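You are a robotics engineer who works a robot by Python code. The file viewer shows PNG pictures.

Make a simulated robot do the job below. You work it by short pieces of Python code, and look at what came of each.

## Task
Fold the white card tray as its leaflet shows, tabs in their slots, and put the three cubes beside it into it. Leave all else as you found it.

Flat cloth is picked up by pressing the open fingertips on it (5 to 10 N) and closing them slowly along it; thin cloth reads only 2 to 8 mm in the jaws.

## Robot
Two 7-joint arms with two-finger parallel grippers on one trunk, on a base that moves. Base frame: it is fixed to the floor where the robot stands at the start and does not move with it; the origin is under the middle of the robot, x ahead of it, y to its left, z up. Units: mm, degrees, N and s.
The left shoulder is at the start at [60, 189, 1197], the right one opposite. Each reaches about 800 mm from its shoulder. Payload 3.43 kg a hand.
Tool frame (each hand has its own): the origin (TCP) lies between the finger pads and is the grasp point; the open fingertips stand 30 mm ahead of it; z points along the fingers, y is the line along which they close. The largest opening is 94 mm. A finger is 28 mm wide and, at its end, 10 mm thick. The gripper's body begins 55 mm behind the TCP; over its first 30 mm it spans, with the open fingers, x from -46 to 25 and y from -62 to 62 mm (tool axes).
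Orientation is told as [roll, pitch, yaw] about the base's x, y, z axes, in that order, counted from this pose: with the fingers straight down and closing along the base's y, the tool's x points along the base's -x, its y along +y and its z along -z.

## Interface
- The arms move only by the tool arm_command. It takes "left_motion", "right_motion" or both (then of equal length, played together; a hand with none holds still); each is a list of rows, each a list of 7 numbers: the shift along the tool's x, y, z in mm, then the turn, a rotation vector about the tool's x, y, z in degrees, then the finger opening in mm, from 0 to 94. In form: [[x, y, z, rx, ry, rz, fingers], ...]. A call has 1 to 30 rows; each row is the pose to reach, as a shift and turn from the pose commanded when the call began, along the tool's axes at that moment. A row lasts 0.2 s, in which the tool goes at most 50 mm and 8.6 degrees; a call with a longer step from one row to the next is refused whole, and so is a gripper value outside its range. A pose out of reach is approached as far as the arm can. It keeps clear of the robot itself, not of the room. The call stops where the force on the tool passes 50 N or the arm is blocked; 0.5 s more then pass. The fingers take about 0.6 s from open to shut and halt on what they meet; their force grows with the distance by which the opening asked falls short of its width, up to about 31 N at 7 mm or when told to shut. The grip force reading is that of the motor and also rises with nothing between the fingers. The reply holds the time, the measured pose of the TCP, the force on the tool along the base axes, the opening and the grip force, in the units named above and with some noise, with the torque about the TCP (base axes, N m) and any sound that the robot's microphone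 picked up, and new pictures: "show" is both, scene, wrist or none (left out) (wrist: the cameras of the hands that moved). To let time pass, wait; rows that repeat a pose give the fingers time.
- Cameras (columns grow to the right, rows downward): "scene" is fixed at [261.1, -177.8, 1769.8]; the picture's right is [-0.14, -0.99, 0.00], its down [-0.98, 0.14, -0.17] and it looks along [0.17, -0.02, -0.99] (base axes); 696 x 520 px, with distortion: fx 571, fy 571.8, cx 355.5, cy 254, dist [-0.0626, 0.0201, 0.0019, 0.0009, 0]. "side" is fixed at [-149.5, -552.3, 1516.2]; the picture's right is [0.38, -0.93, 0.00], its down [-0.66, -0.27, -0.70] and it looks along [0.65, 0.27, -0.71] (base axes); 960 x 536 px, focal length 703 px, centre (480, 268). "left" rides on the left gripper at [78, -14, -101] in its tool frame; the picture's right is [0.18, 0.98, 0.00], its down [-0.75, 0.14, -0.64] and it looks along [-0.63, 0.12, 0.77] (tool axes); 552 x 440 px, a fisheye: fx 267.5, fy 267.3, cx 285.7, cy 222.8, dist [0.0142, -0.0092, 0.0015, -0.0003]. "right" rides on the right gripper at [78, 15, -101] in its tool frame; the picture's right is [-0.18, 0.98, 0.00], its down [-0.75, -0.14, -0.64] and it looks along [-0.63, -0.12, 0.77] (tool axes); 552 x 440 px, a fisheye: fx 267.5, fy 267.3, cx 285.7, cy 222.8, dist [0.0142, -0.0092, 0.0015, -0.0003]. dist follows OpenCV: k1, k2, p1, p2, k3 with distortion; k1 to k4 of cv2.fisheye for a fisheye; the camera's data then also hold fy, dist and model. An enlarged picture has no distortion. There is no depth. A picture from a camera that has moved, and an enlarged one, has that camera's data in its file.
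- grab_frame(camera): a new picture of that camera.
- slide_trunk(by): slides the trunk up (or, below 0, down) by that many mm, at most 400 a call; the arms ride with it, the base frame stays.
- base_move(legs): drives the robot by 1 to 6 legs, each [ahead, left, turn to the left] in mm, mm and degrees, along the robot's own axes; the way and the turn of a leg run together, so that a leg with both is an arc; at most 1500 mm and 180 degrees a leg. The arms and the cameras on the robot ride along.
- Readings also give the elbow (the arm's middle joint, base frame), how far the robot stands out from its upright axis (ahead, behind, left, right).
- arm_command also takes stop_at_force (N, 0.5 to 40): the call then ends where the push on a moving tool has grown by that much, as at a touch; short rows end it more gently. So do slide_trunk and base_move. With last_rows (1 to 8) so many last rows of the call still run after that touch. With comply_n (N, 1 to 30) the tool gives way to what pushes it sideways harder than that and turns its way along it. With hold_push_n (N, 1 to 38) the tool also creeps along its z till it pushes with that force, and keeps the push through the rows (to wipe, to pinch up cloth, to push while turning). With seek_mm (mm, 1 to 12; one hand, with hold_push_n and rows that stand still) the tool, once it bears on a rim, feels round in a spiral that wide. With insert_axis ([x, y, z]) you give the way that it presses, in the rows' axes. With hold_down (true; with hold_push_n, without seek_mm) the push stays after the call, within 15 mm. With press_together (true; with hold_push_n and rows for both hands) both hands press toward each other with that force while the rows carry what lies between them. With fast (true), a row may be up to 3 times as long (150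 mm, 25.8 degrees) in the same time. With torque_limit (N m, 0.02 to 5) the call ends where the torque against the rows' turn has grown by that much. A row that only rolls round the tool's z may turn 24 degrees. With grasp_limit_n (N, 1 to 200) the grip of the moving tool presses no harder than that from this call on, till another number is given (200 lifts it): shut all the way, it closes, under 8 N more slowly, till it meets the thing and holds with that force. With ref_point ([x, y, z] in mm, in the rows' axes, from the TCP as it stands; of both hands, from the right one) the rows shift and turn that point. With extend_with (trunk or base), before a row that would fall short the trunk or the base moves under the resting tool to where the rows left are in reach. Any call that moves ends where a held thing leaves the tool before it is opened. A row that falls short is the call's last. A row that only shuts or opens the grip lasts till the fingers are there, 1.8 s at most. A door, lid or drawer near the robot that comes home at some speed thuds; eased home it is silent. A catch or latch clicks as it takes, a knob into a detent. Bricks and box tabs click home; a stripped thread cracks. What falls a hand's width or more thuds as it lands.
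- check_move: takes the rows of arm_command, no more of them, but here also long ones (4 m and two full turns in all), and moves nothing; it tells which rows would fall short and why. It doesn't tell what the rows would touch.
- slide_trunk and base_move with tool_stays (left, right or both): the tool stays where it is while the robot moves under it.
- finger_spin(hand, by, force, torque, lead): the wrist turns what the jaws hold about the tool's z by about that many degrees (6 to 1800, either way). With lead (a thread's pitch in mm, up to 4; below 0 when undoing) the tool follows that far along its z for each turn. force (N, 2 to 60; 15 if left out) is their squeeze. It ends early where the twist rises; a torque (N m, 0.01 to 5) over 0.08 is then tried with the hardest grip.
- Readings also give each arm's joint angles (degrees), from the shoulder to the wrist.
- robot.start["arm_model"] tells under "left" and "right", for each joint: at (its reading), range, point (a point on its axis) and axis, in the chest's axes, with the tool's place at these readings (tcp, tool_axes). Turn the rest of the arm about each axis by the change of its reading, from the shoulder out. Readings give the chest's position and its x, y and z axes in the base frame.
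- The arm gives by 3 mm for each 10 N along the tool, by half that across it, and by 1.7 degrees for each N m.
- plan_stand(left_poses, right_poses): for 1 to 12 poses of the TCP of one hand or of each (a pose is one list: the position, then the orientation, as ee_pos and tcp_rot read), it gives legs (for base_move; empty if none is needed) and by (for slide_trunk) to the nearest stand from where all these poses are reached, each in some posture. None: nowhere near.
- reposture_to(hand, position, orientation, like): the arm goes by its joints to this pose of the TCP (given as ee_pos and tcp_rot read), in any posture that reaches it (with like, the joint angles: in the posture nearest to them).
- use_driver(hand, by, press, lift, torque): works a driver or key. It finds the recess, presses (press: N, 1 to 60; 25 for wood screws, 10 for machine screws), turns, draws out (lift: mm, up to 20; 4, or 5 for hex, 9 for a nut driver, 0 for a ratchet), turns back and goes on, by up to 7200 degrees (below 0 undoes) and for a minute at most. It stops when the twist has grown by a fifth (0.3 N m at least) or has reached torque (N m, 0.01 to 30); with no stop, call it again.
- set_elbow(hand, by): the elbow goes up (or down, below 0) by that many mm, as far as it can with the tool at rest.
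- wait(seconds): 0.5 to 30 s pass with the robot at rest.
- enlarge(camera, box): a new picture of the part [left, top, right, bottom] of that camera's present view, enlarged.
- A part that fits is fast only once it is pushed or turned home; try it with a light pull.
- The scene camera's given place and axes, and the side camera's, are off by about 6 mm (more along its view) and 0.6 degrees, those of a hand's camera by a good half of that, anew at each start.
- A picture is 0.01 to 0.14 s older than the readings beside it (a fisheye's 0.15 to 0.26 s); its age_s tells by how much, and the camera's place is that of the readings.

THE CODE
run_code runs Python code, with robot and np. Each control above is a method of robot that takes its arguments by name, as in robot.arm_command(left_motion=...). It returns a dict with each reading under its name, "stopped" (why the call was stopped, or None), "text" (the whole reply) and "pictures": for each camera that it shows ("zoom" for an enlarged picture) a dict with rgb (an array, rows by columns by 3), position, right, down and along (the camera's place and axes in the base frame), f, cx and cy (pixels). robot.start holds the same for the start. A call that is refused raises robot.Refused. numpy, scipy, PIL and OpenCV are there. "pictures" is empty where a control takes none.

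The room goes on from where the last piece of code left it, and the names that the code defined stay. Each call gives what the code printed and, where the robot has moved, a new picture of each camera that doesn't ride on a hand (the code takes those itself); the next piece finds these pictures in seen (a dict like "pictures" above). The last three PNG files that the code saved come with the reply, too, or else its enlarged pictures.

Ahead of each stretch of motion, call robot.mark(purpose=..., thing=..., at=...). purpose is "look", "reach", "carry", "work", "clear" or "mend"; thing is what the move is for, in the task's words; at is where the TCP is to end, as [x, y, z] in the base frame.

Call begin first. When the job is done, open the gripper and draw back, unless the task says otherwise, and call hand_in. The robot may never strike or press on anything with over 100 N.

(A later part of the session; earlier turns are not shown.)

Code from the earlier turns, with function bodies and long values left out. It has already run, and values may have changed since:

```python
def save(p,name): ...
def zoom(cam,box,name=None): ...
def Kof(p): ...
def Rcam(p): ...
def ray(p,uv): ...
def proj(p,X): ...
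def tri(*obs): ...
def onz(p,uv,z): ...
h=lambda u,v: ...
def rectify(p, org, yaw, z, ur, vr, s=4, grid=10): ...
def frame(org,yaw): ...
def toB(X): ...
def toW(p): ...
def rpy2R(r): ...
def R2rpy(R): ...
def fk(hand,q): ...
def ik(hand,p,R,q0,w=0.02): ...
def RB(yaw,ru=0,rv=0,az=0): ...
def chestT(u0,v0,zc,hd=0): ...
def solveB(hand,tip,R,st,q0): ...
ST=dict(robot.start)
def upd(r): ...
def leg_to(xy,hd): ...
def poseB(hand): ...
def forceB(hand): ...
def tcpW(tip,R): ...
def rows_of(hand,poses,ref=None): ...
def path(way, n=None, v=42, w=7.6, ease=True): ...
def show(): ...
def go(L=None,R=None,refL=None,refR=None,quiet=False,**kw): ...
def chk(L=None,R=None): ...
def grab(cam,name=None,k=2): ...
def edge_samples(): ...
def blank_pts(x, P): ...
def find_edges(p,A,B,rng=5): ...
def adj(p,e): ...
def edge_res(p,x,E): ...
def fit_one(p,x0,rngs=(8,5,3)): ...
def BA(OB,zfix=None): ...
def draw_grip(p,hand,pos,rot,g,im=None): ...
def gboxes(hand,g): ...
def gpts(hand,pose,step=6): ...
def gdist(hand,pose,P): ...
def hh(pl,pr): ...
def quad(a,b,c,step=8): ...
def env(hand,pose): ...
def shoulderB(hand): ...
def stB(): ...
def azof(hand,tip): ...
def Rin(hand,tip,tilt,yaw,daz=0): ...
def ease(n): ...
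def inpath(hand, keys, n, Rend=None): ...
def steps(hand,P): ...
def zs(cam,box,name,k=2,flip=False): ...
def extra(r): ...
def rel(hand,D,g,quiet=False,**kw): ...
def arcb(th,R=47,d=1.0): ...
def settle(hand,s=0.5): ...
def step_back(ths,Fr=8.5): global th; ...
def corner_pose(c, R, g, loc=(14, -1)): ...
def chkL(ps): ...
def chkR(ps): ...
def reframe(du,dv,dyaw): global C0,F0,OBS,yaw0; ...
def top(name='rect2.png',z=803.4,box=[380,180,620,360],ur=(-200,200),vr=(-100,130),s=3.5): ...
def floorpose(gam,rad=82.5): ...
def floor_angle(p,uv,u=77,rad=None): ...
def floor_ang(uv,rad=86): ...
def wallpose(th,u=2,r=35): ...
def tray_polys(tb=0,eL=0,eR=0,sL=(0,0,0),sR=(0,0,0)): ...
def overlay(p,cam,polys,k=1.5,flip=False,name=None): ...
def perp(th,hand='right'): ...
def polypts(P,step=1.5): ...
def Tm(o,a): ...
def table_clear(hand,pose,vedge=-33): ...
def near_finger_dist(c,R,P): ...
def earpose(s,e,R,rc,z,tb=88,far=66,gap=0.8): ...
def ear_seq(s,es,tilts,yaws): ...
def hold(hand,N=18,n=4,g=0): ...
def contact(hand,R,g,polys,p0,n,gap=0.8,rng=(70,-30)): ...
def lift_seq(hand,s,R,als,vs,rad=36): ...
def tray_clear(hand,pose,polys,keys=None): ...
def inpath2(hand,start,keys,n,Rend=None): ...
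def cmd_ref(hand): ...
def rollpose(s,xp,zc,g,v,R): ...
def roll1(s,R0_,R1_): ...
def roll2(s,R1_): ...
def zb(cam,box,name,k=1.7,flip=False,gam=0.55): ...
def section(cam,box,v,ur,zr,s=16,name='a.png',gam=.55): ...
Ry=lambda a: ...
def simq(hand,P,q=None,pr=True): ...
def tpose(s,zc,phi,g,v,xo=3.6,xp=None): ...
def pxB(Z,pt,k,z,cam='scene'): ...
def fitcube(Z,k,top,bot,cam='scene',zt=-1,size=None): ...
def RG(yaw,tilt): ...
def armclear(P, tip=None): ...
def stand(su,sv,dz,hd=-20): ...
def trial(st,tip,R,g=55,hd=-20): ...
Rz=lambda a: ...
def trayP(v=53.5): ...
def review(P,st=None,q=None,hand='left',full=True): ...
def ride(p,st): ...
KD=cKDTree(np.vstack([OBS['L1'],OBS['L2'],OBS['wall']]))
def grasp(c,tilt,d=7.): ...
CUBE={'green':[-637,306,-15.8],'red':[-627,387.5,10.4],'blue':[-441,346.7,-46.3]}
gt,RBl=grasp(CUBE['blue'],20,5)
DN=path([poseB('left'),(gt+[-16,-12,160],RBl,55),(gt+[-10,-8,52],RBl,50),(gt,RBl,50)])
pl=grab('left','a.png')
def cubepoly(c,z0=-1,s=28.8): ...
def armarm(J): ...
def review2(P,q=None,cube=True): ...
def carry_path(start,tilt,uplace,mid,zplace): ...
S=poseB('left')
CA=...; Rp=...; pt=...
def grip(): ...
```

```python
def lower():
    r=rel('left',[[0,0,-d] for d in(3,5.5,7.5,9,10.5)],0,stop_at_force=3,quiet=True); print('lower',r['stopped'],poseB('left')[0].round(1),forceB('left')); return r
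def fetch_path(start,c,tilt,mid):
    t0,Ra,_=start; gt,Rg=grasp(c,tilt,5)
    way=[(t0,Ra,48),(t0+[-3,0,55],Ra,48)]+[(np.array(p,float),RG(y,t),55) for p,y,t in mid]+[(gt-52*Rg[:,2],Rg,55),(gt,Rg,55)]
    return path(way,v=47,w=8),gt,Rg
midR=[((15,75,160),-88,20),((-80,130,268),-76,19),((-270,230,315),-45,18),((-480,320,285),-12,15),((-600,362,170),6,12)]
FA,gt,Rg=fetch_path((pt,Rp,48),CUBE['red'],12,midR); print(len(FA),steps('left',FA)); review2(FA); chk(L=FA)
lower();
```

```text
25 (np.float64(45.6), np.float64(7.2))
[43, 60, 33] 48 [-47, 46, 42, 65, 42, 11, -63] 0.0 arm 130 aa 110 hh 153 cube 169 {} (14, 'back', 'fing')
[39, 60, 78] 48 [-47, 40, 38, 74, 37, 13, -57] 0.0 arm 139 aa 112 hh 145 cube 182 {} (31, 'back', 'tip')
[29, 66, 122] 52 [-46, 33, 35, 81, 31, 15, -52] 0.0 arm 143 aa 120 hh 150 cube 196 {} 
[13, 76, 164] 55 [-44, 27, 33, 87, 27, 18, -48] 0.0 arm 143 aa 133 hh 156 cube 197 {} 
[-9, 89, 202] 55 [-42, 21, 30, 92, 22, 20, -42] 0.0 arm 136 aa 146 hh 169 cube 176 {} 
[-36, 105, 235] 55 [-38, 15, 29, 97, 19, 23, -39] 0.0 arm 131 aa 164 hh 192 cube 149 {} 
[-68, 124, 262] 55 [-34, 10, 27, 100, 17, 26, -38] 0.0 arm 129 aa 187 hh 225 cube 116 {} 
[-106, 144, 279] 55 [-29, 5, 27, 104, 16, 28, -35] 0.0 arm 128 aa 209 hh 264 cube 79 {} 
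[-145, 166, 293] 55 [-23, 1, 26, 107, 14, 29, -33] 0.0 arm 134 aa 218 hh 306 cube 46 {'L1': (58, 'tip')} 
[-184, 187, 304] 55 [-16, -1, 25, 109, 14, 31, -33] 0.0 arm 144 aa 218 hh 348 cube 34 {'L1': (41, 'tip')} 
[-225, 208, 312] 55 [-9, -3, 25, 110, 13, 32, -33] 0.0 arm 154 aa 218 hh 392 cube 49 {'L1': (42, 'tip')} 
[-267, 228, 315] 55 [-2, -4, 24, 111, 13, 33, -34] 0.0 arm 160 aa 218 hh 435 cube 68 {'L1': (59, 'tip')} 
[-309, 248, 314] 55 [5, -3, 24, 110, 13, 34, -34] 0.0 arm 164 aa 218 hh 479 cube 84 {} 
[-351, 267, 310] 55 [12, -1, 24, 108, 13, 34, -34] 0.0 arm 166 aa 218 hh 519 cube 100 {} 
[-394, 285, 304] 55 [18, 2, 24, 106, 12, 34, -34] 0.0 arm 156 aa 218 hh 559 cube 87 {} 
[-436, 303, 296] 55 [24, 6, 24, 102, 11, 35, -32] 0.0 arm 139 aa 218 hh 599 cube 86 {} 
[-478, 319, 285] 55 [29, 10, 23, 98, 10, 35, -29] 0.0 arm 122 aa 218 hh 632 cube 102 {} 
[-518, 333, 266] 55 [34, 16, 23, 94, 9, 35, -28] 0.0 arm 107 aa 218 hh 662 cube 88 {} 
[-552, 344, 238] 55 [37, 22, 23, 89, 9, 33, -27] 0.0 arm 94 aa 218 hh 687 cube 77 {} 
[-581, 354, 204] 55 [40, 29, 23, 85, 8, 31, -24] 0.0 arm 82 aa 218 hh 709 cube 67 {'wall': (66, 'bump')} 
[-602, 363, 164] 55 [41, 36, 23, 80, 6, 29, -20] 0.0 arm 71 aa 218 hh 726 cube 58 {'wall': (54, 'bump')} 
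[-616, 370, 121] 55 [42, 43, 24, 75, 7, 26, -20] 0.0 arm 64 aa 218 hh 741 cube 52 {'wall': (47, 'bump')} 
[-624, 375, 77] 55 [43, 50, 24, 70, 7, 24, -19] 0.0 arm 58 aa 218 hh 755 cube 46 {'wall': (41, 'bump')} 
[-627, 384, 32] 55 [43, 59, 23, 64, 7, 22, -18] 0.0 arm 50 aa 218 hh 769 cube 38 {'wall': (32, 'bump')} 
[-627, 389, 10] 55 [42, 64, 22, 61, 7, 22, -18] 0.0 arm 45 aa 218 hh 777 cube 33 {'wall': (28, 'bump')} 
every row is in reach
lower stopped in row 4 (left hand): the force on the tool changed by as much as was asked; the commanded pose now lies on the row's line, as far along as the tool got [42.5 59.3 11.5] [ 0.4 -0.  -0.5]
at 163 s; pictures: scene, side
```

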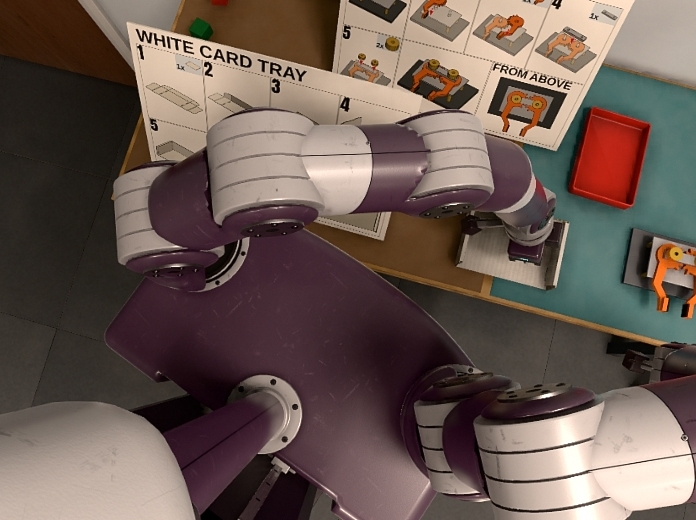

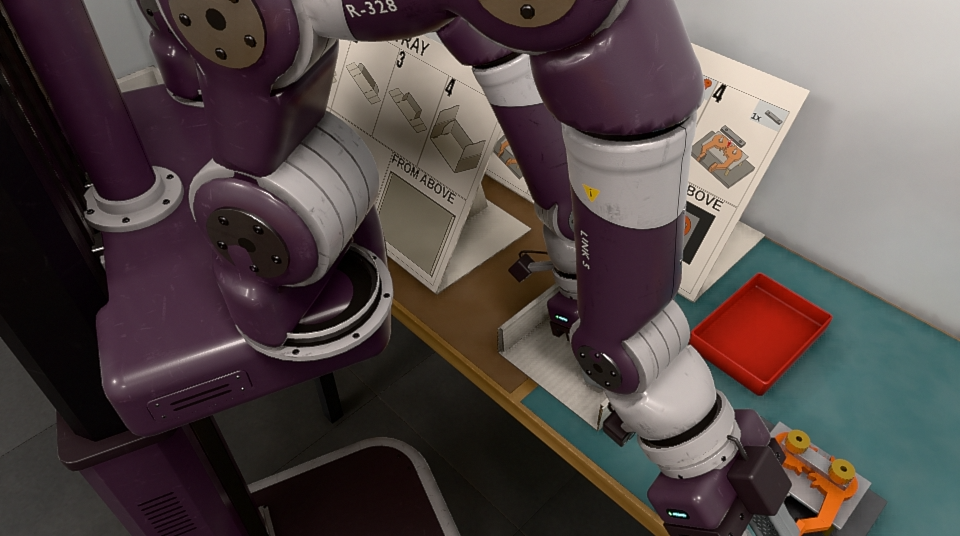

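```python
def release(name):
    t,R,_=poseB('left'); robot.mark(purpose='clear',thing=name,at=tcpW(t,R))
    r=upd(robot.arm_command(left_motion=[[0,0,0,0,0,0,48]])); print('open',ST['left_grip_width'],r['stopped'],extra(r))
release('blue cube')
midR=[((15,75,160),-88,20),((-80,134,275),-76,19),((-270,236,324),-45,18),((-480,320,288),-12,16),((-596,356,170),6,15)]
FA,gt,Rg=fetch_path(poseB('left'),CUBE['red'],15,midR); print(len(FA),steps('left',FA))
robot.mark(purpose='reach',thing='red cube',at=tcpW(gt,Rg))
r=go(L=FA)
pl=grab('left'); overlay(pl,'left',{**cubepoly(CUBE['red']),**{k+'g':v for k,v in cubepoly(CUBE['green']).items()}},k=2,name='a.png')
Zc=top('c.png',box=[440,170,600,330],ur=(-100,120),vr=(-60,140),s=4)
```

```text
open 48.3 None ['stops so far: 1, the hardest at 51 N']
25 (np.float64(45.7), np.float64(7.2))
t 169.9 stopped: None ['stops so far: 1, the hardest at 51 N']
left tip [-625.51, 392.24, 5.8] z [-0.039, 0.253, -0.967] y [-0.985, -0.171, -0.005] g 54.8 gf 0.2 F [ 0.4 -0.4 -0.3] q [42.7, 61.7, 25.3, 61.1, 12.2, 17.7, -24.2] elb [-549.   170.6  444.5]
right tip [317.45, -103.19, 169.64] z [0.71, 0.06, -0.702] y [-0.098, 0.995, -0.013] g 28.8 gf 0.1 F [-0.1 -0.   0.6] q [43.8, 7.8, 54.1, 109.3, 25.3, -37.3, -6.2] elb [  82.2 -152.2  596.5]
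at 170 s; pictures: scene, side, a.png, c.png
```

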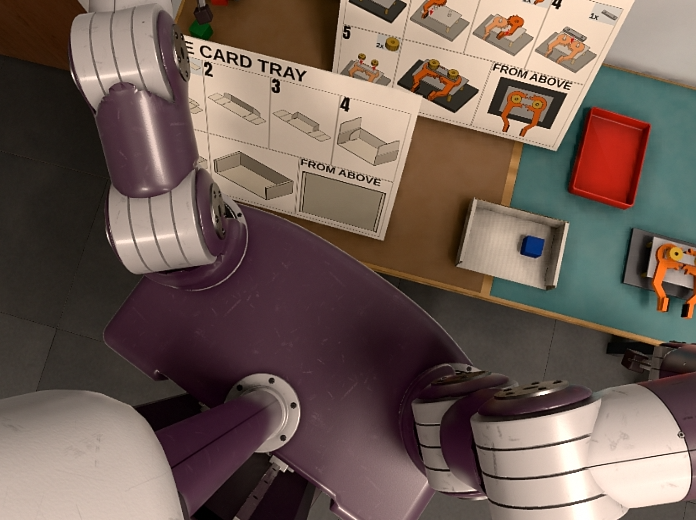

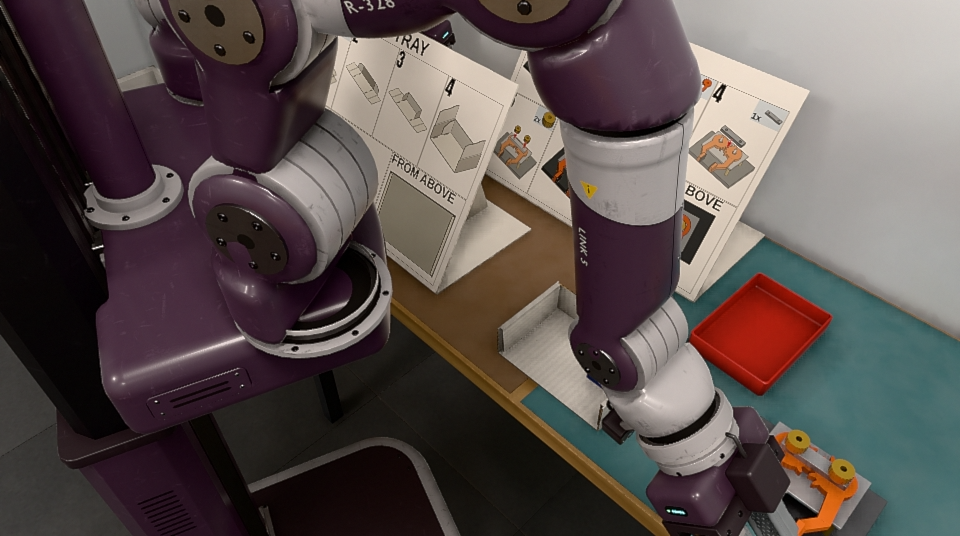

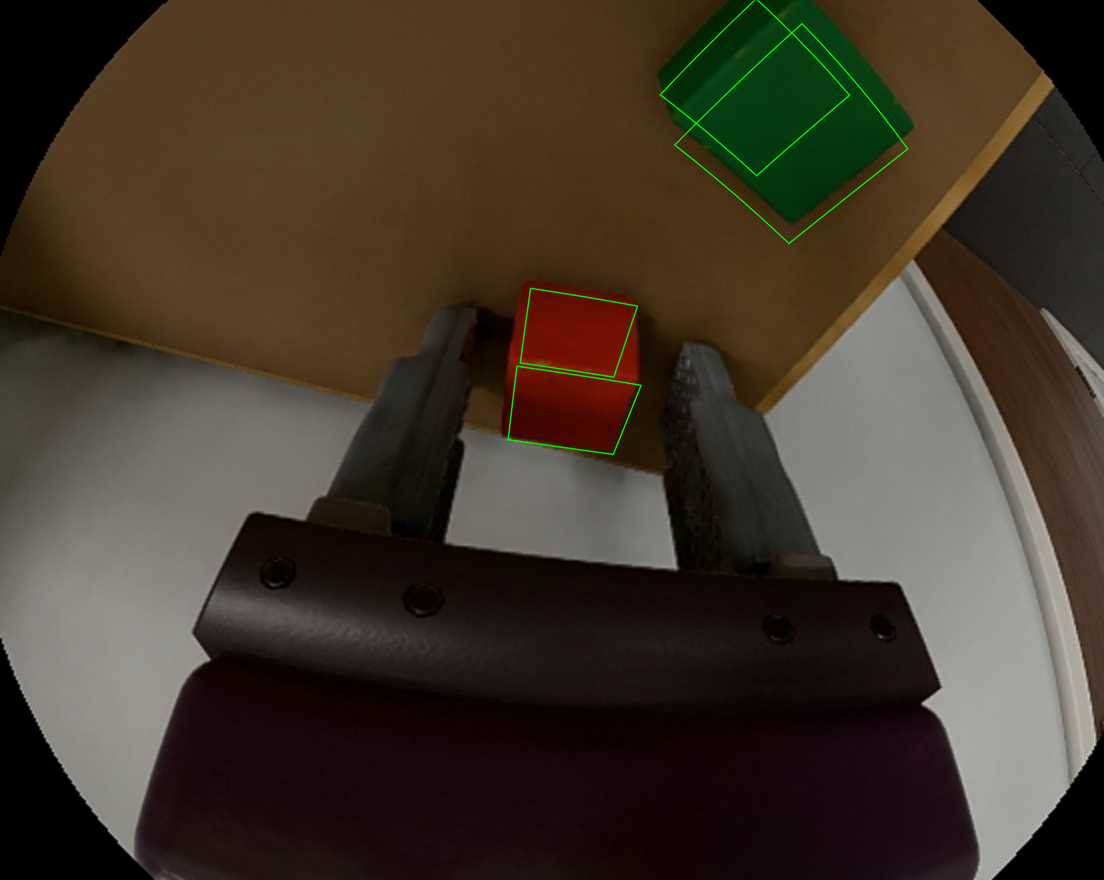

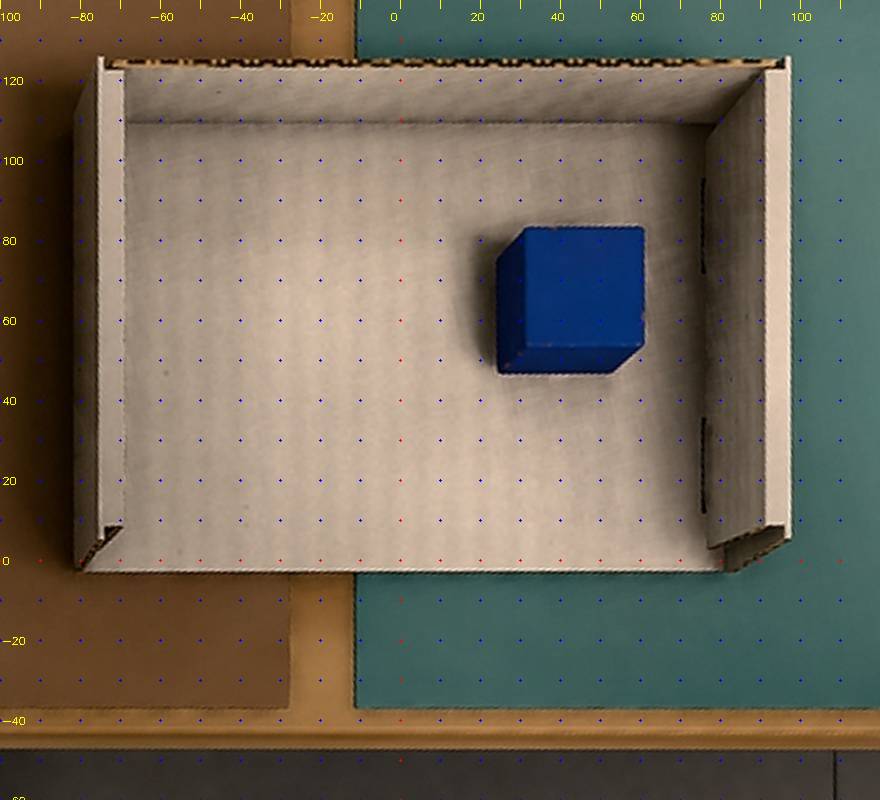

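```python
S=poseB('left')
CA,pt,Rp=carry_path(S,15,0.5,[((-622,378,58),10,15),((-596,356,170),6,15),((-480,320,290),-12,16),((-270,236,326),-45,17),((-95,142,285),-74,16),((-15,76,160),-88,15)],S[0][2]+3)
print(len(CA),steps('left',CA)); review2(CA[8:]); txt=robot.check_move(left_motion=rows_of('left',CA))['text']; print(txt)
if txt.startswith('every row') and grip():
    robot.mark(purpose='carry',thing='red cube',at=tcpW(pt,Rp))
    r=go(L=CA)
grab('left','a.png');
```

```text
25 (np.float64(45.2), np.float64(7.1))
[-443, 307, 301] 0 [25, 7, 21, 103, 11, 35, -31] 0.0 arm 137 aa 218 hh 606 cube 89 {} 
[-401, 291, 311] 0 [19, 4, 21, 106, 11, 35, -33] 0.0 arm 151 aa 218 hh 567 cube 87 {} 
[-359, 274, 319] 0 [13, 1, 20, 108, 11, 36, -33] 0.0 arm 166 aa 218 hh 528 cube 101 {} 
[-317, 257, 324] 0 [6, -1, 20, 109, 11, 36, -32] 0.0 arm 177 aa 218 hh 490 cube 97 {} 
[-275, 238, 326] 0 [-1, -1, 20, 110, 11, 36, -31] 0.0 arm 174 aa 218 hh 448 cube 82 {} 
[-233, 219, 324] 0 [-8, 0, 20, 109, 11, 36, -30] 0.0 arm 169 aa 218 hh 405 cube 65 {} 
[-192, 198, 318] 0 [-15, 1, 20, 108, 10, 35, -29] 0.0 arm 160 aa 218 hh 362 cube 48 {'L1': (55, 'tip')} 
[-153, 177, 308] 0 [-22, 4, 21, 106, 10, 34, -29] 0.0 arm 150 aa 218 hh 319 cube 50 {'L1': (60, 'tip')} 
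[-115, 155, 294] 0 [-28, 7, 21, 104, 11, 33, -30] 0.0 arm 143 aa 215 hh 277 cube 73 {} 
[-81, 132, 275] 0 [-33, 11, 22, 101, 11, 32, -32] 0.0 arm 140 aa 192 hh 236 cube 104 {} 
[-55, 111, 245] 0 [-38, 16, 24, 99, 12, 28, -33] 0.0 arm 133 aa 169 hh 203 cube 131 {} 
[-34, 93, 208] 0 [-41, 21, 26, 96, 14, 24, -35] 0.0 arm 129 aa 151 hh 181 cube 151 {} 
[-18, 78, 169] 0 [-43, 27, 28, 92, 17, 21, -39] 0.0 arm 130 aa 137 hh 169 cube 167 {} 
[-6, 68, 126] 0 [-45, 33, 30, 88, 21, 17, -43] 0.0 arm 134 aa 125 hh 164 cube 178 {} 
[1, 61, 83] 0 [-47, 38, 34, 82, 26, 13, -48] 0.0 arm 128 aa 116 hh 163 cube 184 {} (52, 'back', 'tip')
[2, 60, 37] 0 [-47, 43, 39, 75, 32, 11, -54] 0.0 arm 117 aa 115 hh 171 cube 170 {} (38, 'back', 'fing')
[2, 60, 15] 0 [-47, 46, 41, 70, 34, 10, -57] 0.0 arm 112 aa 114 hh 176 cube 166 {} (37, 'back', 'fing')
every row is in reach
grip 28.7 18.4 [0.3 0.1 5.3] None
t 176.6 stopped: None ['stops so far: 1, the hardest at 51 N']
left tip [2.71, 61.7, 15.04] z [0.261, 0.002, -0.965] y [-0.002, 1.0, 0.002] g 28.3 gf 18.0 F [-0.5 -0.5  0.2] q [-46.4, 44.4, 44.9, 68.0, 34.0, 10.6, -56.5] elb [-185.4    2.7  479.5]
right tip [317.94, -105.86, 168.74] z [0.709, 0.062, -0.702] y [-0.099, 0.995, -0.012] g 28.8 gf 0.1 F [ 0.6 -0.5  0.4] q [43.7, 7.7, 54.1, 109.4, 25.4, -37.4, -6.2] elb [  79.7 -154.3  596.8]
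at 177 s; pictures: scene, side, a.png
```

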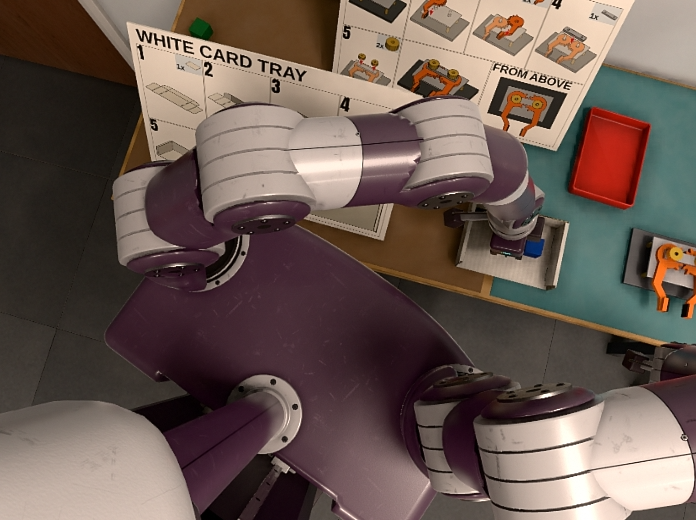

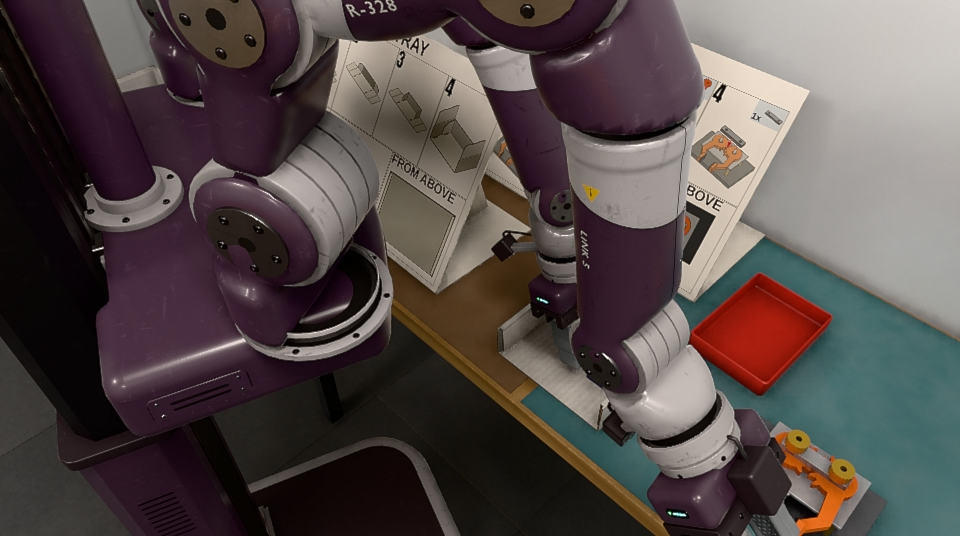

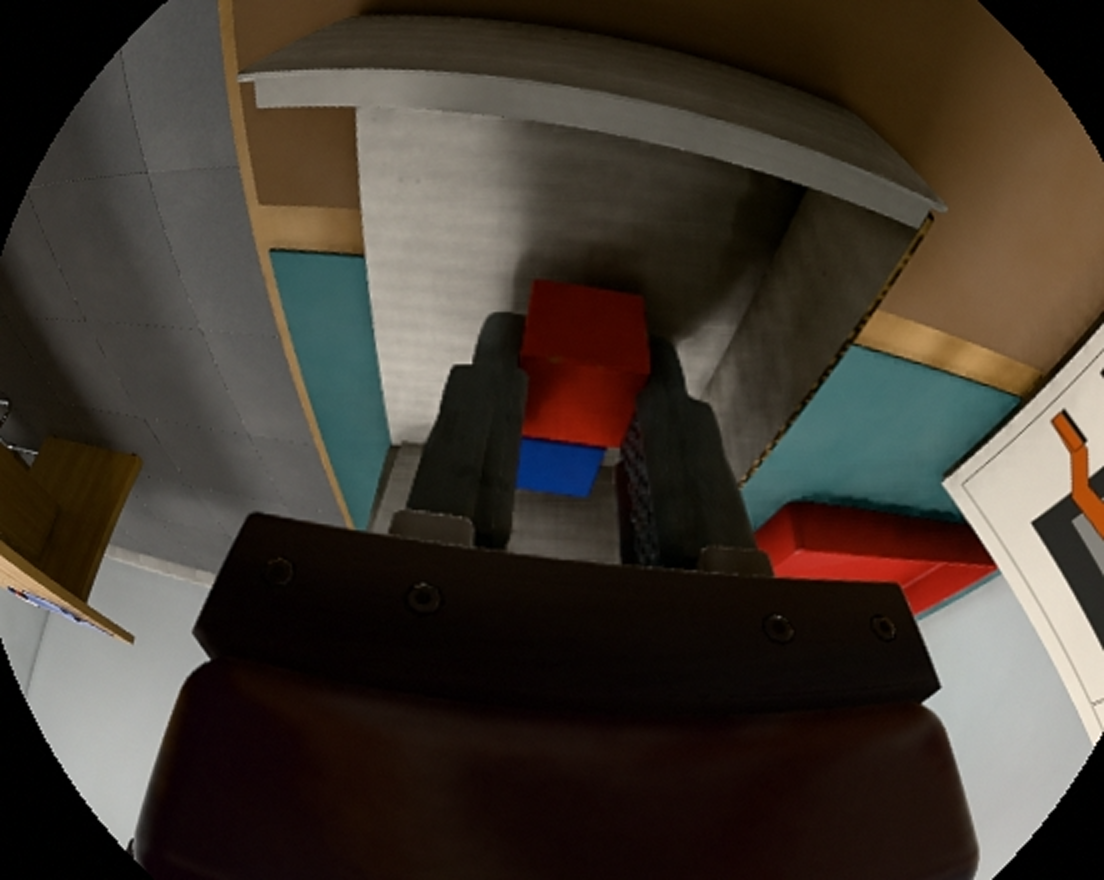

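```python
CUBE['green']=[-637.5,303,-15.8]
midG=[((-15,76,160),-88,15),((-95,142,283),-76,15),((-270,236,324),-55,15),((-480,300,300),-32,11),((-615,312,190),-18,5)]
FA,gt,Rg=fetch_path((pt,Rp,48),CUBE['green'],5,midG); print(len(FA),steps('left',FA)); review2(FA); chk(L=FA)
lower();
```

```text
25 (np.float64(45.8), np.float64(5.0))
[1, 60, 32] 48 [-46, 42, 43, 71, 32, 11, -54] 0.0 arm 115 aa 116 hh 175 cube 169 {} (14, 'back', 'fing')
[-2, 60, 77] 48 [-46, 35, 40, 79, 26, 14, -49] 0.0 arm 124 aa 118 hh 169 cube 182 {} (31, 'back', 'tip')
[-8, 67, 122] 52 [-45, 29, 37, 84, 21, 17, -43] 0.0 arm 131 aa 126 hh 168 cube 176 {} 
[-17, 78, 166] 55 [-43, 24, 34, 88, 17, 21, -39] 0.0 arm 130 aa 138 hh 170 cube 168 {} 
[-32, 92, 207] 55 [-41, 18, 32, 91, 14, 26, -35] 0.0 arm 130 aa 151 hh 183 cube 153 {} 
[-54, 111, 243] 55 [-37, 13, 30, 94, 12, 30, -34] 0.0 arm 134 aa 170 hh 205 cube 132 {} 
[-81, 132, 273] 55 [-33, 8, 28, 96, 11, 34, -34] 0.0 arm 140 aa 193 hh 239 cube 104 {} 
[-116, 156, 293] 55 [-27, 5, 27, 99, 11, 36, -34] 0.0 arm 143 aa 217 hh 281 cube 72 {} 
[-154, 179, 306] 55 [-21, 2, 27, 101, 11, 38, -36] 0.0 arm 150 aa 218 hh 323 cube 49 {'L1': (62, 'tip')} 
[-193, 200, 316] 55 [-14, -1, 27, 102, 12, 39, -38] 0.0 arm 161 aa 218 hh 366 cube 48 {'L1': (47, 'tip')} 
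[-234, 221, 322] 55 [-7, -2, 26, 103, 12, 41, -41] 0.0 arm 171 aa 218 hh 409 cube 66 {'L1': (57, 'tip')} 
[-277, 239, 324] 55 [1, -2, 26, 103, 13, 42, -44] 0.0 arm 177 aa 218 hh 453 cube 82 {} 
[-321, 255, 322] 55 [8, -2, 26, 102, 13, 43, -46] 0.0 arm 170 aa 218 hh 496 cube 95 {} 
[-364, 271, 319] 55 [15, 0, 26, 101, 12, 44, -48] 0.0 arm 156 aa 218 hh 538 cube 104 {} 
[-408, 285, 313] 55 [21, 3, 26, 98, 12, 44, -50] 0.0 arm 142 aa 218 hh 581 cube 95 {} 
[-453, 295, 306] 55 [27, 6, 25, 96, 11, 45, -50] 0.0 arm 131 aa 218 hh 622 cube 105 {} 
[-498, 302, 295] 55 [33, 9, 25, 93, 10, 45, -50] 0.0 arm 123 aa 218 hh 660 cube 119 {} 
[-539, 306, 273] 55 [38, 14, 25, 90, 9, 45, -51] 0.0 arm 116 aa 218 hh 695 cube 114 {} 
[-575, 310, 245] 55 [42, 20, 26, 86, 8, 44, -51] 0.0 arm 110 aa 218 hh 726 cube 111 {} 
[-605, 312, 210] 55 [45, 26, 26, 82, 6, 42, -49] 0.0 arm 104 aa 218 hh 751 cube 109 {'L1': (63, 'cam')} 
[-622, 311, 167] 55 [46, 32, 28, 80, 6, 38, -48] 0.0 arm 103 aa 218 hh 766 cube 110 {'L1': (44, 'cam')} 
[-633, 305, 123] 55 [48, 36, 30, 78, 7, 33, -50] 0.0 arm 98 aa 218 hh 775 cube 116 {'L1': (34, 'cam')} 
[-638, 300, 78] 55 [49, 42, 32, 75, 8, 28, -51] 0.0 arm 85 aa 218 hh 783 cube 101 {'L1': (47, 'cam')} 
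[-638, 301, 32] 55 [49, 49, 32, 71, 8, 25, -52] 0.0 arm 68 aa 218 hh 785 cube 80 {'L1': (68, 'cam')} 
[-637, 303, 10] 55 [48, 53, 32, 68, 9, 24, -52] 0.0 arm 62 aa 218 hh 786 cube 78 {} 
every row is in reach
lower stopped in row 3 (left hand): the force on the tool changed by as much as was asked; the commanded pose now lies on the row's line, as far along as the tool got [ 3.9 59.7  9.2] [-0.4  0.5 -0.6]
at 178 s; pictures: scene, side
```

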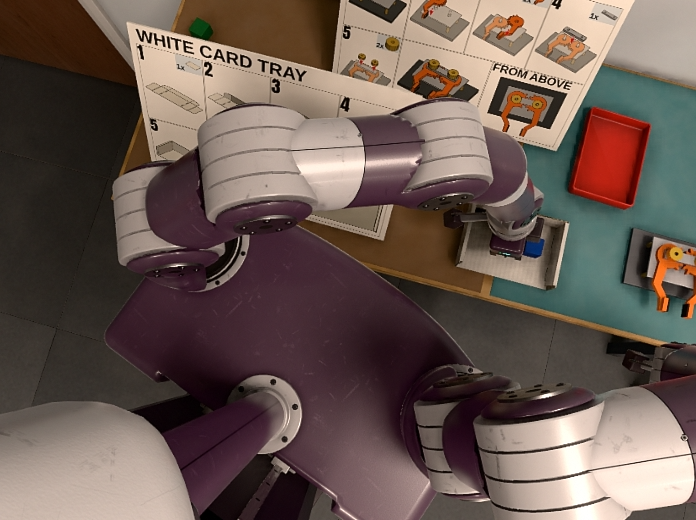

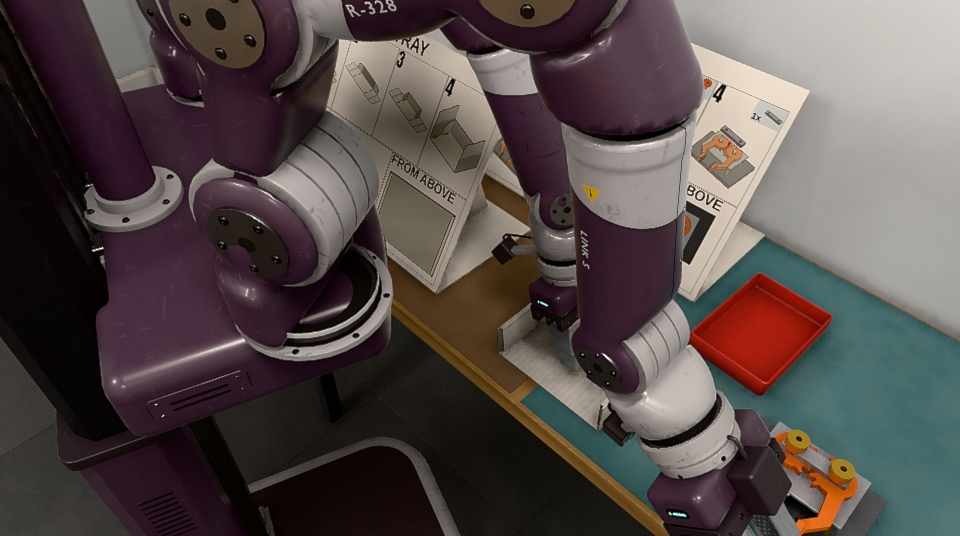

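```python
release('red cube')
midG=[((-15,76,160),-88,15),((-95,142,283),-76,15),((-270,236,324),-55,15),((-480,304,300),-32,11),((-620,324,185),-18,4)]
def fetch_path(start,c,tilt,mid):
    t0,Ra,_=start; gt,Rg=grasp(c,tilt,3.5)
    way=[(t0,Ra,48),(t0+[-3,0,55],Ra,48)]+[(np.array(p,float),RG(y,t),55) for p,y,t in mid]+[(gt+[0,4,55],Rg,55),(gt,Rg,55)]
    return path(way,v=47,w=8),gt,Rg
FA,gt,Rg=fetch_path(poseB('left'),CUBE['green'],4,midG); print(len(FA),steps('left',FA),min(env('left',p)['L1'][0] for p in FA))
robot.mark(purpose='reach',thing='green cube',at=tcpW(gt,Rg))
r=go(L=FA)
pl=grab('left'); overlay(pl,'left',cubepoly(CUBE['green']),k=2,name='a.png')
Zc=top('c.png',box=[440,170,600,330],ur=(-100,120),vr=(-60,140),s=4)
```

```text
open 47.7 None ['stops so far: 1, the hardest at 51 N']
25 (np.float64(45.9), np.float64(5.0)) 47
t 185.1 stopped: None ['stops so far: 1, the hardest at 51 N']
left tip [-636.94, 304.33, 11.98] z [0.022, 0.07, -0.997] y [-0.962, 0.274, -0.002] g 55.3 gf 0.0 F [-0.4  0.3 -0.2] q [48.0, 53.7, 31.0, 67.7, 7.0, 24.8, -50.5] elb [-568.7  151.   470.7]
right tip [316.97, -104.38, 170.04] z [0.71, 0.06, -0.702] y [-0.098, 0.995, -0.015] g 28.8 gf 0.0 F [0.3 1.2 0.8] q [43.8, 7.9, 54.1, 109.3, 25.4, -37.3, -6.3] elb [  79.7 -154.3  596.8]
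at 185 s; pictures: scene, side, a.png, c.png
```

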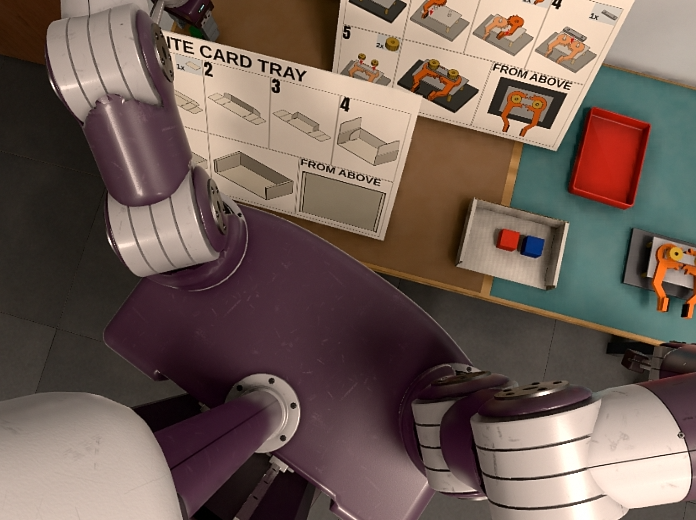

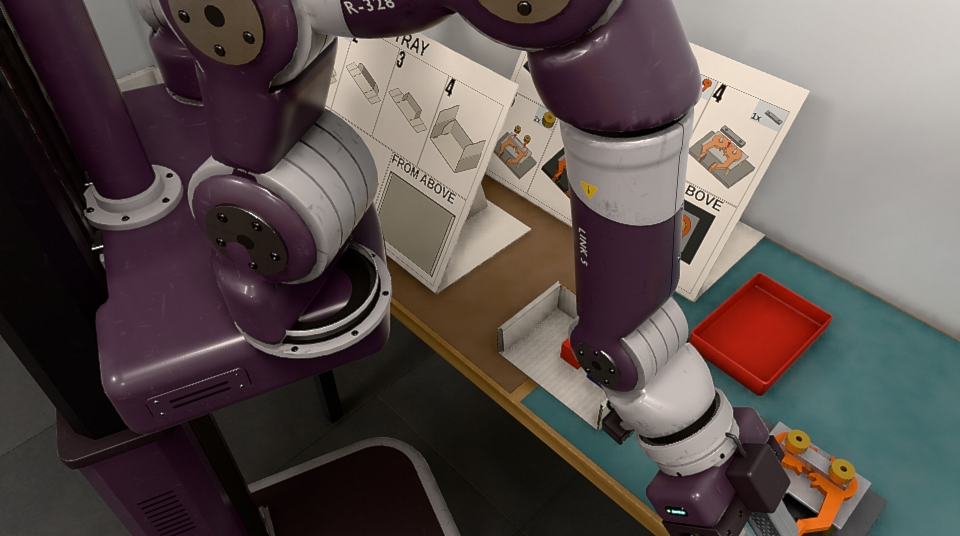

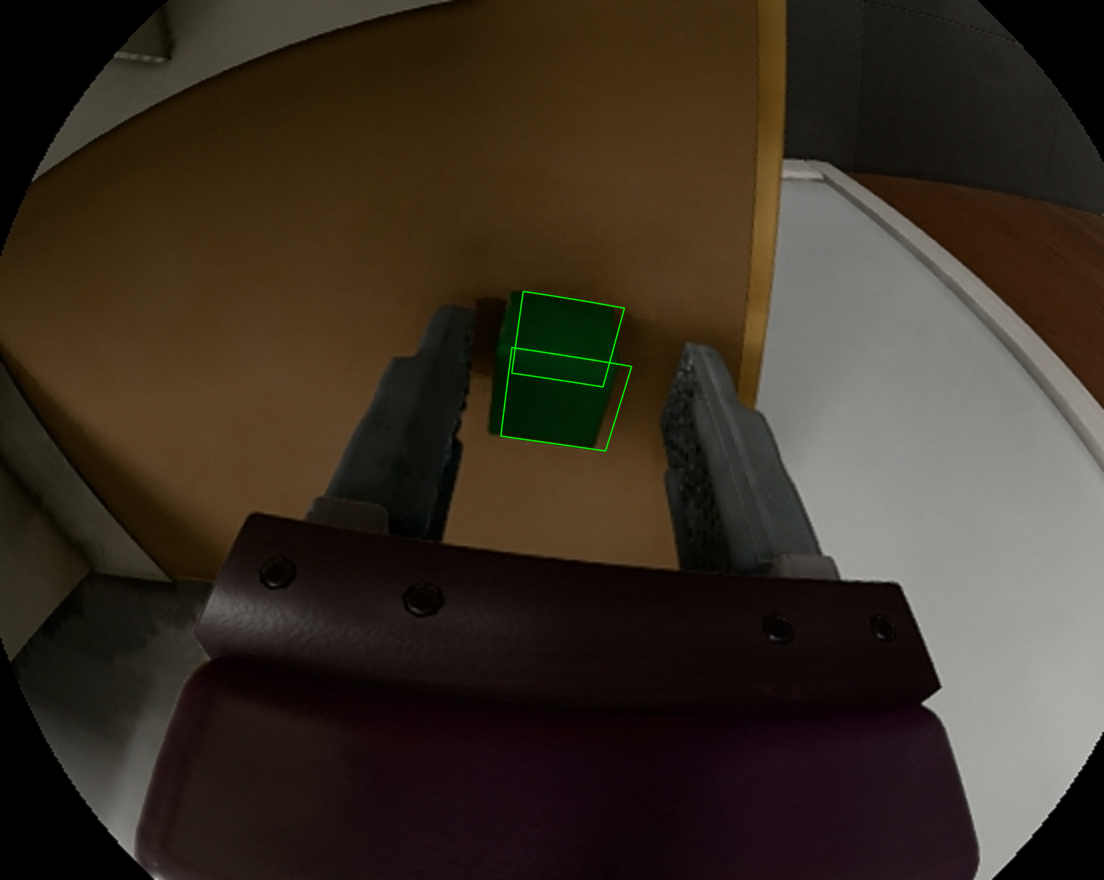

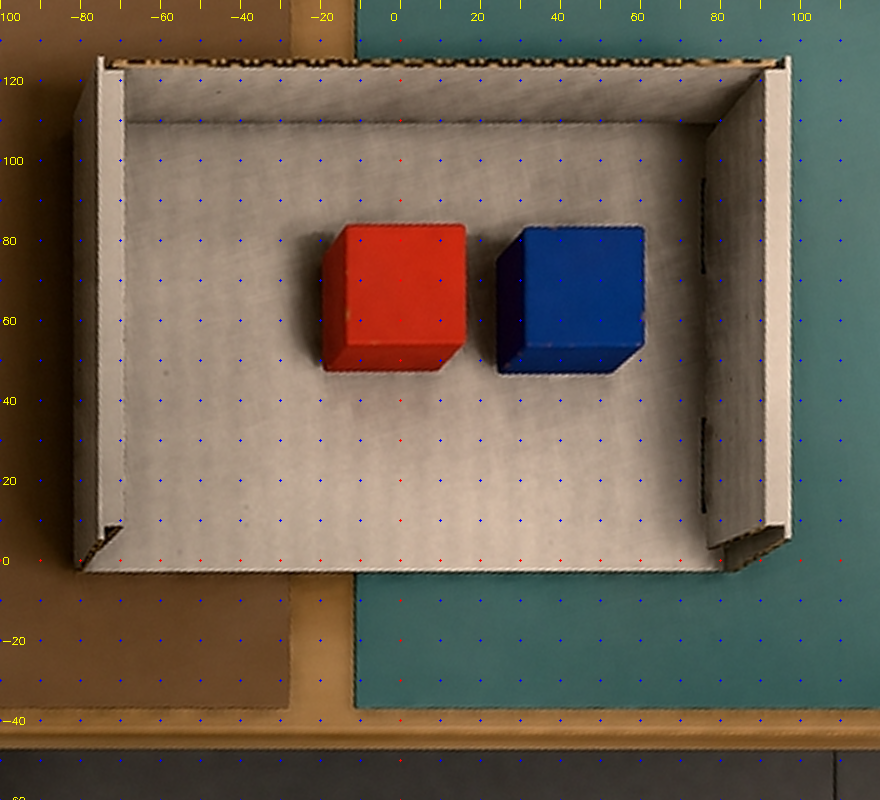

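```python
S=poseB('left')
CA,pt,Rp=carry_path(S,4,-44,[((-637,308,66),-16,4),((-620,324,185),-18,4),((-480,304,302),-32,11),((-270,236,326),-55,13),((-110,150,290),-76,10),((-48,76,160),-88,5)],S[0][2]+1.5)
cl=min(env('left',p)['L1'][0] for p in CA); print(len(CA),steps('left',CA),cl); review2(CA[11:]); txt=robot.check_move(left_motion=rows_of('left',CA))['text']; print(txt)
if txt.startswith('every row') and cl>=35 and grip():
    robot.mark(purpose='carry',thing='green cube',at=tcpW(pt,Rp))
    r=go(L=CA)
grab('left','a.png');
```

```text
25 (np.float64(44.9), np.float64(5.4)) 48
[-333, 261, 323] 0 [9, 1, 22, 103, 11, 44, -44] 0.0 arm 163 aa 218 hh 506 cube 100 {} 
[-291, 244, 326] 0 [2, 1, 22, 104, 10, 43, -42] 0.0 arm 181 aa 218 hh 464 cube 87 {} 
[-249, 227, 325] 0 [-5, 1, 22, 103, 10, 43, -39] 0.0 arm 177 aa 218 hh 422 cube 73 {} 
[-208, 209, 321] 0 [-13, 3, 22, 102, 8, 43, -36] 0.0 arm 170 aa 218 hh 380 cube 56 {'L1': (65, 'tip')} 
[-169, 188, 312] 0 [-19, 5, 22, 100, 7, 43, -33] 0.0 arm 159 aa 218 hh 337 cube 48 {'L1': (56, 'tip')} 
[-131, 166, 300] 0 [-26, 8, 22, 98, 7, 42, -31] 0.0 arm 152 aa 217 hh 294 cube 62 {} 
[-100, 141, 282] 0 [-32, 12, 23, 96, 6, 41, -30] 0.0 arm 147 aa 198 hh 252 cube 86 {} 
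[-77, 117, 251] 0 [-37, 16, 24, 94, 5, 38, -28] 0.0 arm 138 aa 174 hh 217 cube 109 {} 
[-61, 97, 214] 0 [-40, 21, 26, 92, 4, 35, -27] 0.0 arm 131 aa 153 hh 193 cube 125 {} 
[-50, 80, 174] 0 [-43, 26, 28, 90, 4, 31, -27] 0.0 arm 128 aa 138 hh 177 cube 136 {} 
[-46, 68, 131] 0 [-45, 31, 30, 88, 4, 27, -27] 0.0 arm 127 aa 126 hh 169 cube 139 {} 
[-44, 61, 87] 0 [-46, 37, 32, 85, 4, 23, -27] 0.0 arm 124 aa 117 hh 163 cube 141 {'L1': (69, 'cam')} (42, 'spineL', 'tip')
[-44, 60, 42] 0 [-46, 44, 33, 81, 5, 19, -28] 0.0 arm 117 aa 115 hh 165 cube 143 {'L1': (59, 'cam')} (18, 'spineL', 'tip')
[-44, 60, 19] 0 [-46, 48, 33, 78, 5, 17, -28] 0.0 arm 115 aa 115 hh 169 cube 142 {'L1': (56, 'cam')} (15, 'spineL', 'fing')
every row is in reach
grip 28.5 17.5 [ 0.6 -0.5  0.6] None
t 192.0 stopped: None ['stops so far: 1, the hardest at 51 N']
left tip [-43.15, 60.66, 14.87] z [0.066, 0.005, -0.998] y [-0.002, 1.0, 0.005] g 28.5 gf 17.6 F [-0.   0.3  0.2] q [-46.3, 46.4, 36.4, 76.4, 4.6, 17.0, -28.1] elb [-178.1    7.5  491.9]
right tip [318.01, -104.75, 169.9] z [0.708, 0.065, -0.703] y [-0.102, 0.995, -0.011] g 28.8 gf 0.0 F [ 0.3 -0.5 -0.9] q [43.7, 7.7, 54.1, 109.4, 25.4, -37.4, -6.2] elb [  79.7 -154.3  596.8]
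at 192 s; pictures: scene, side, a.png
```

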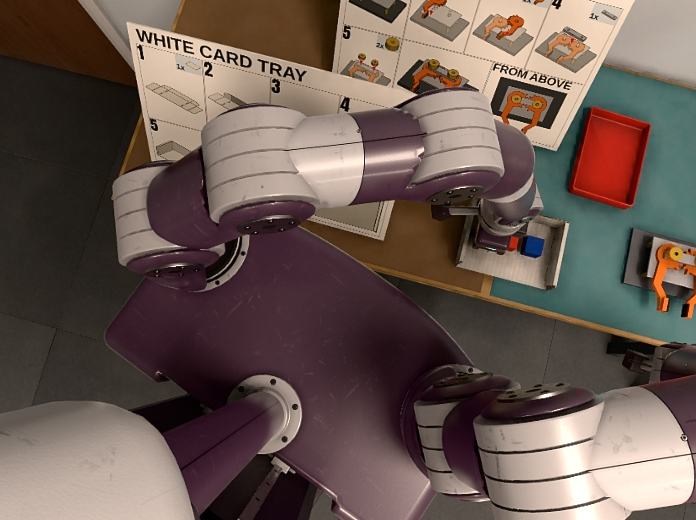

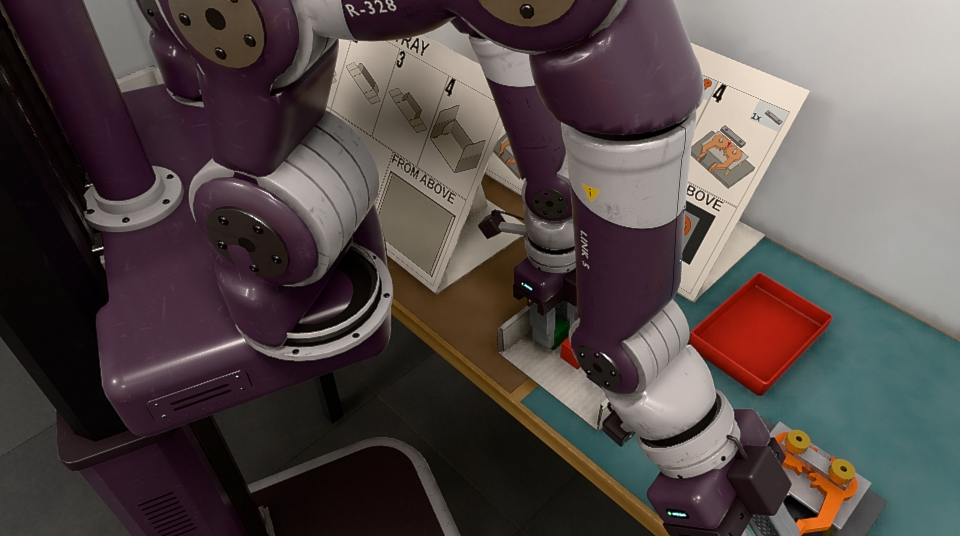

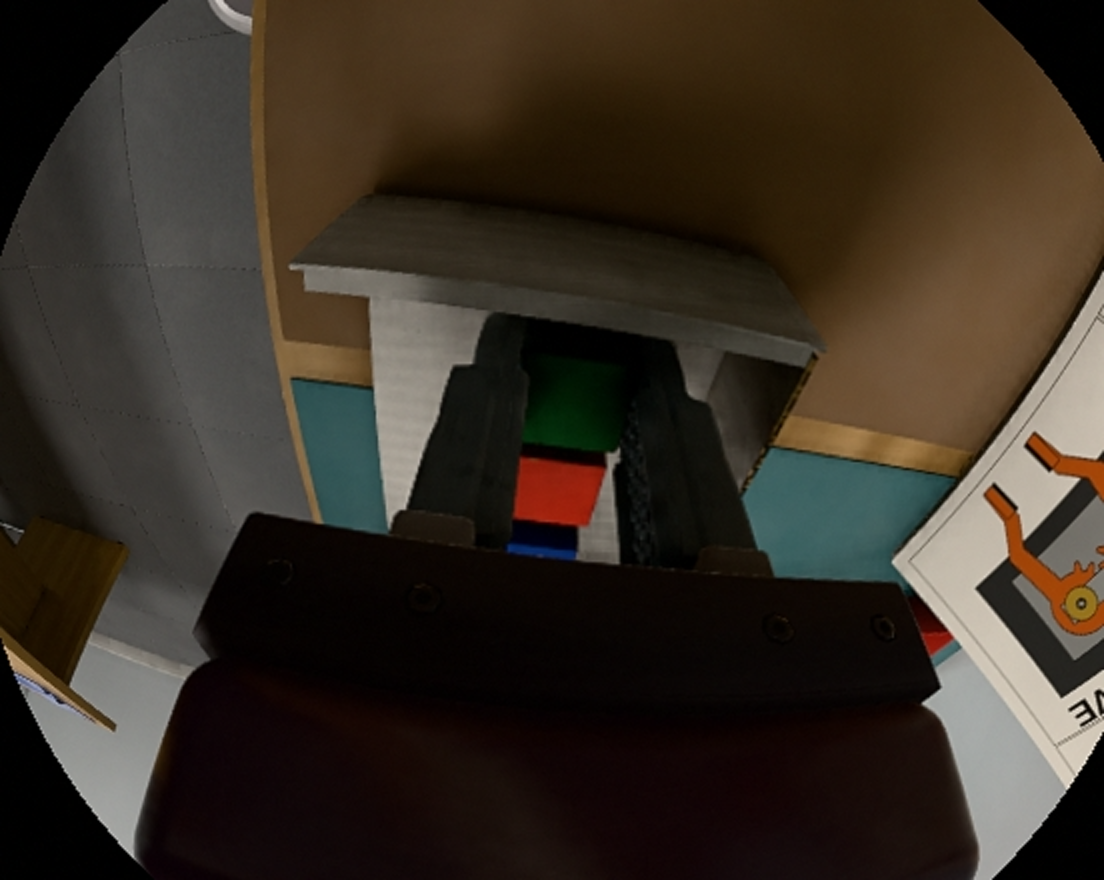

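```python
r=lower()
if r['stopped']:
    release('green cube'); S=poseB('left')
    OUT=path([(S[0],S[1],48),(S[0]+[0,0,55],S[1],48),(np.array([-46,76,160.]),RG(-88,5),70),(np.array([-95,145,290.]),RG(-78,10),80)],v=46)
    print(steps('left',OUT),min(env('left',p)['L1'][0] for p in OUT))
    robot.mark(purpose='clear',thing='white card tray with the three cubes',at=tcpW(OUT[-1][0],OUT[-1][1]))
    r=go(L=OUT)
Zc=top('a.png',box=[440,170,600,330],ur=(-100,120),vr=(-60,140),s=4.5)
zb('side',[490,270,610,390],'b.png',k=1.7,gam=.75); grab('left','c.png');
```

```text
lower stopped in row 3 (left hand): the force on the tool changed by as much as was asked; the commanded pose now lies on the row's line, as far along as the tool got [-44.2  60.5  13.4] [-0.4 -0.4 -0.2]
open 48.4 None ['stops so far: 1, the hardest at 51 N']
(np.float64(43.6), np.float64(3.3)) 57
t 196.2 stopped: None ['stops so far: 1, the hardest at 51 N']
left tip [-94.79, 142.84, 289.63] z [0.164, 0.037, -0.986] y [-0.208, 0.978, 0.002] g 78.7 gf 0.1 F [-0.5  0.2  0.1] q [-31.3, 10.1, 25.2, 93.2, 6.5, 42.8, -31.3] elb [-320.4  -12.2  664.6]
right tip [318.42, -104.78, 169.66] z [0.707, 0.065, -0.705] y [-0.102, 0.995, -0.011] g 28.8 gf 0.1 F [ 0.1 -0.3  1. ] q [43.8, 7.9, 54.1, 109.3, 25.4, -37.3, -6.3] elb [  79.7 -154.3  596.8]
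at 196 s; pictures: scene, side, a.png, b.png, c.png
```

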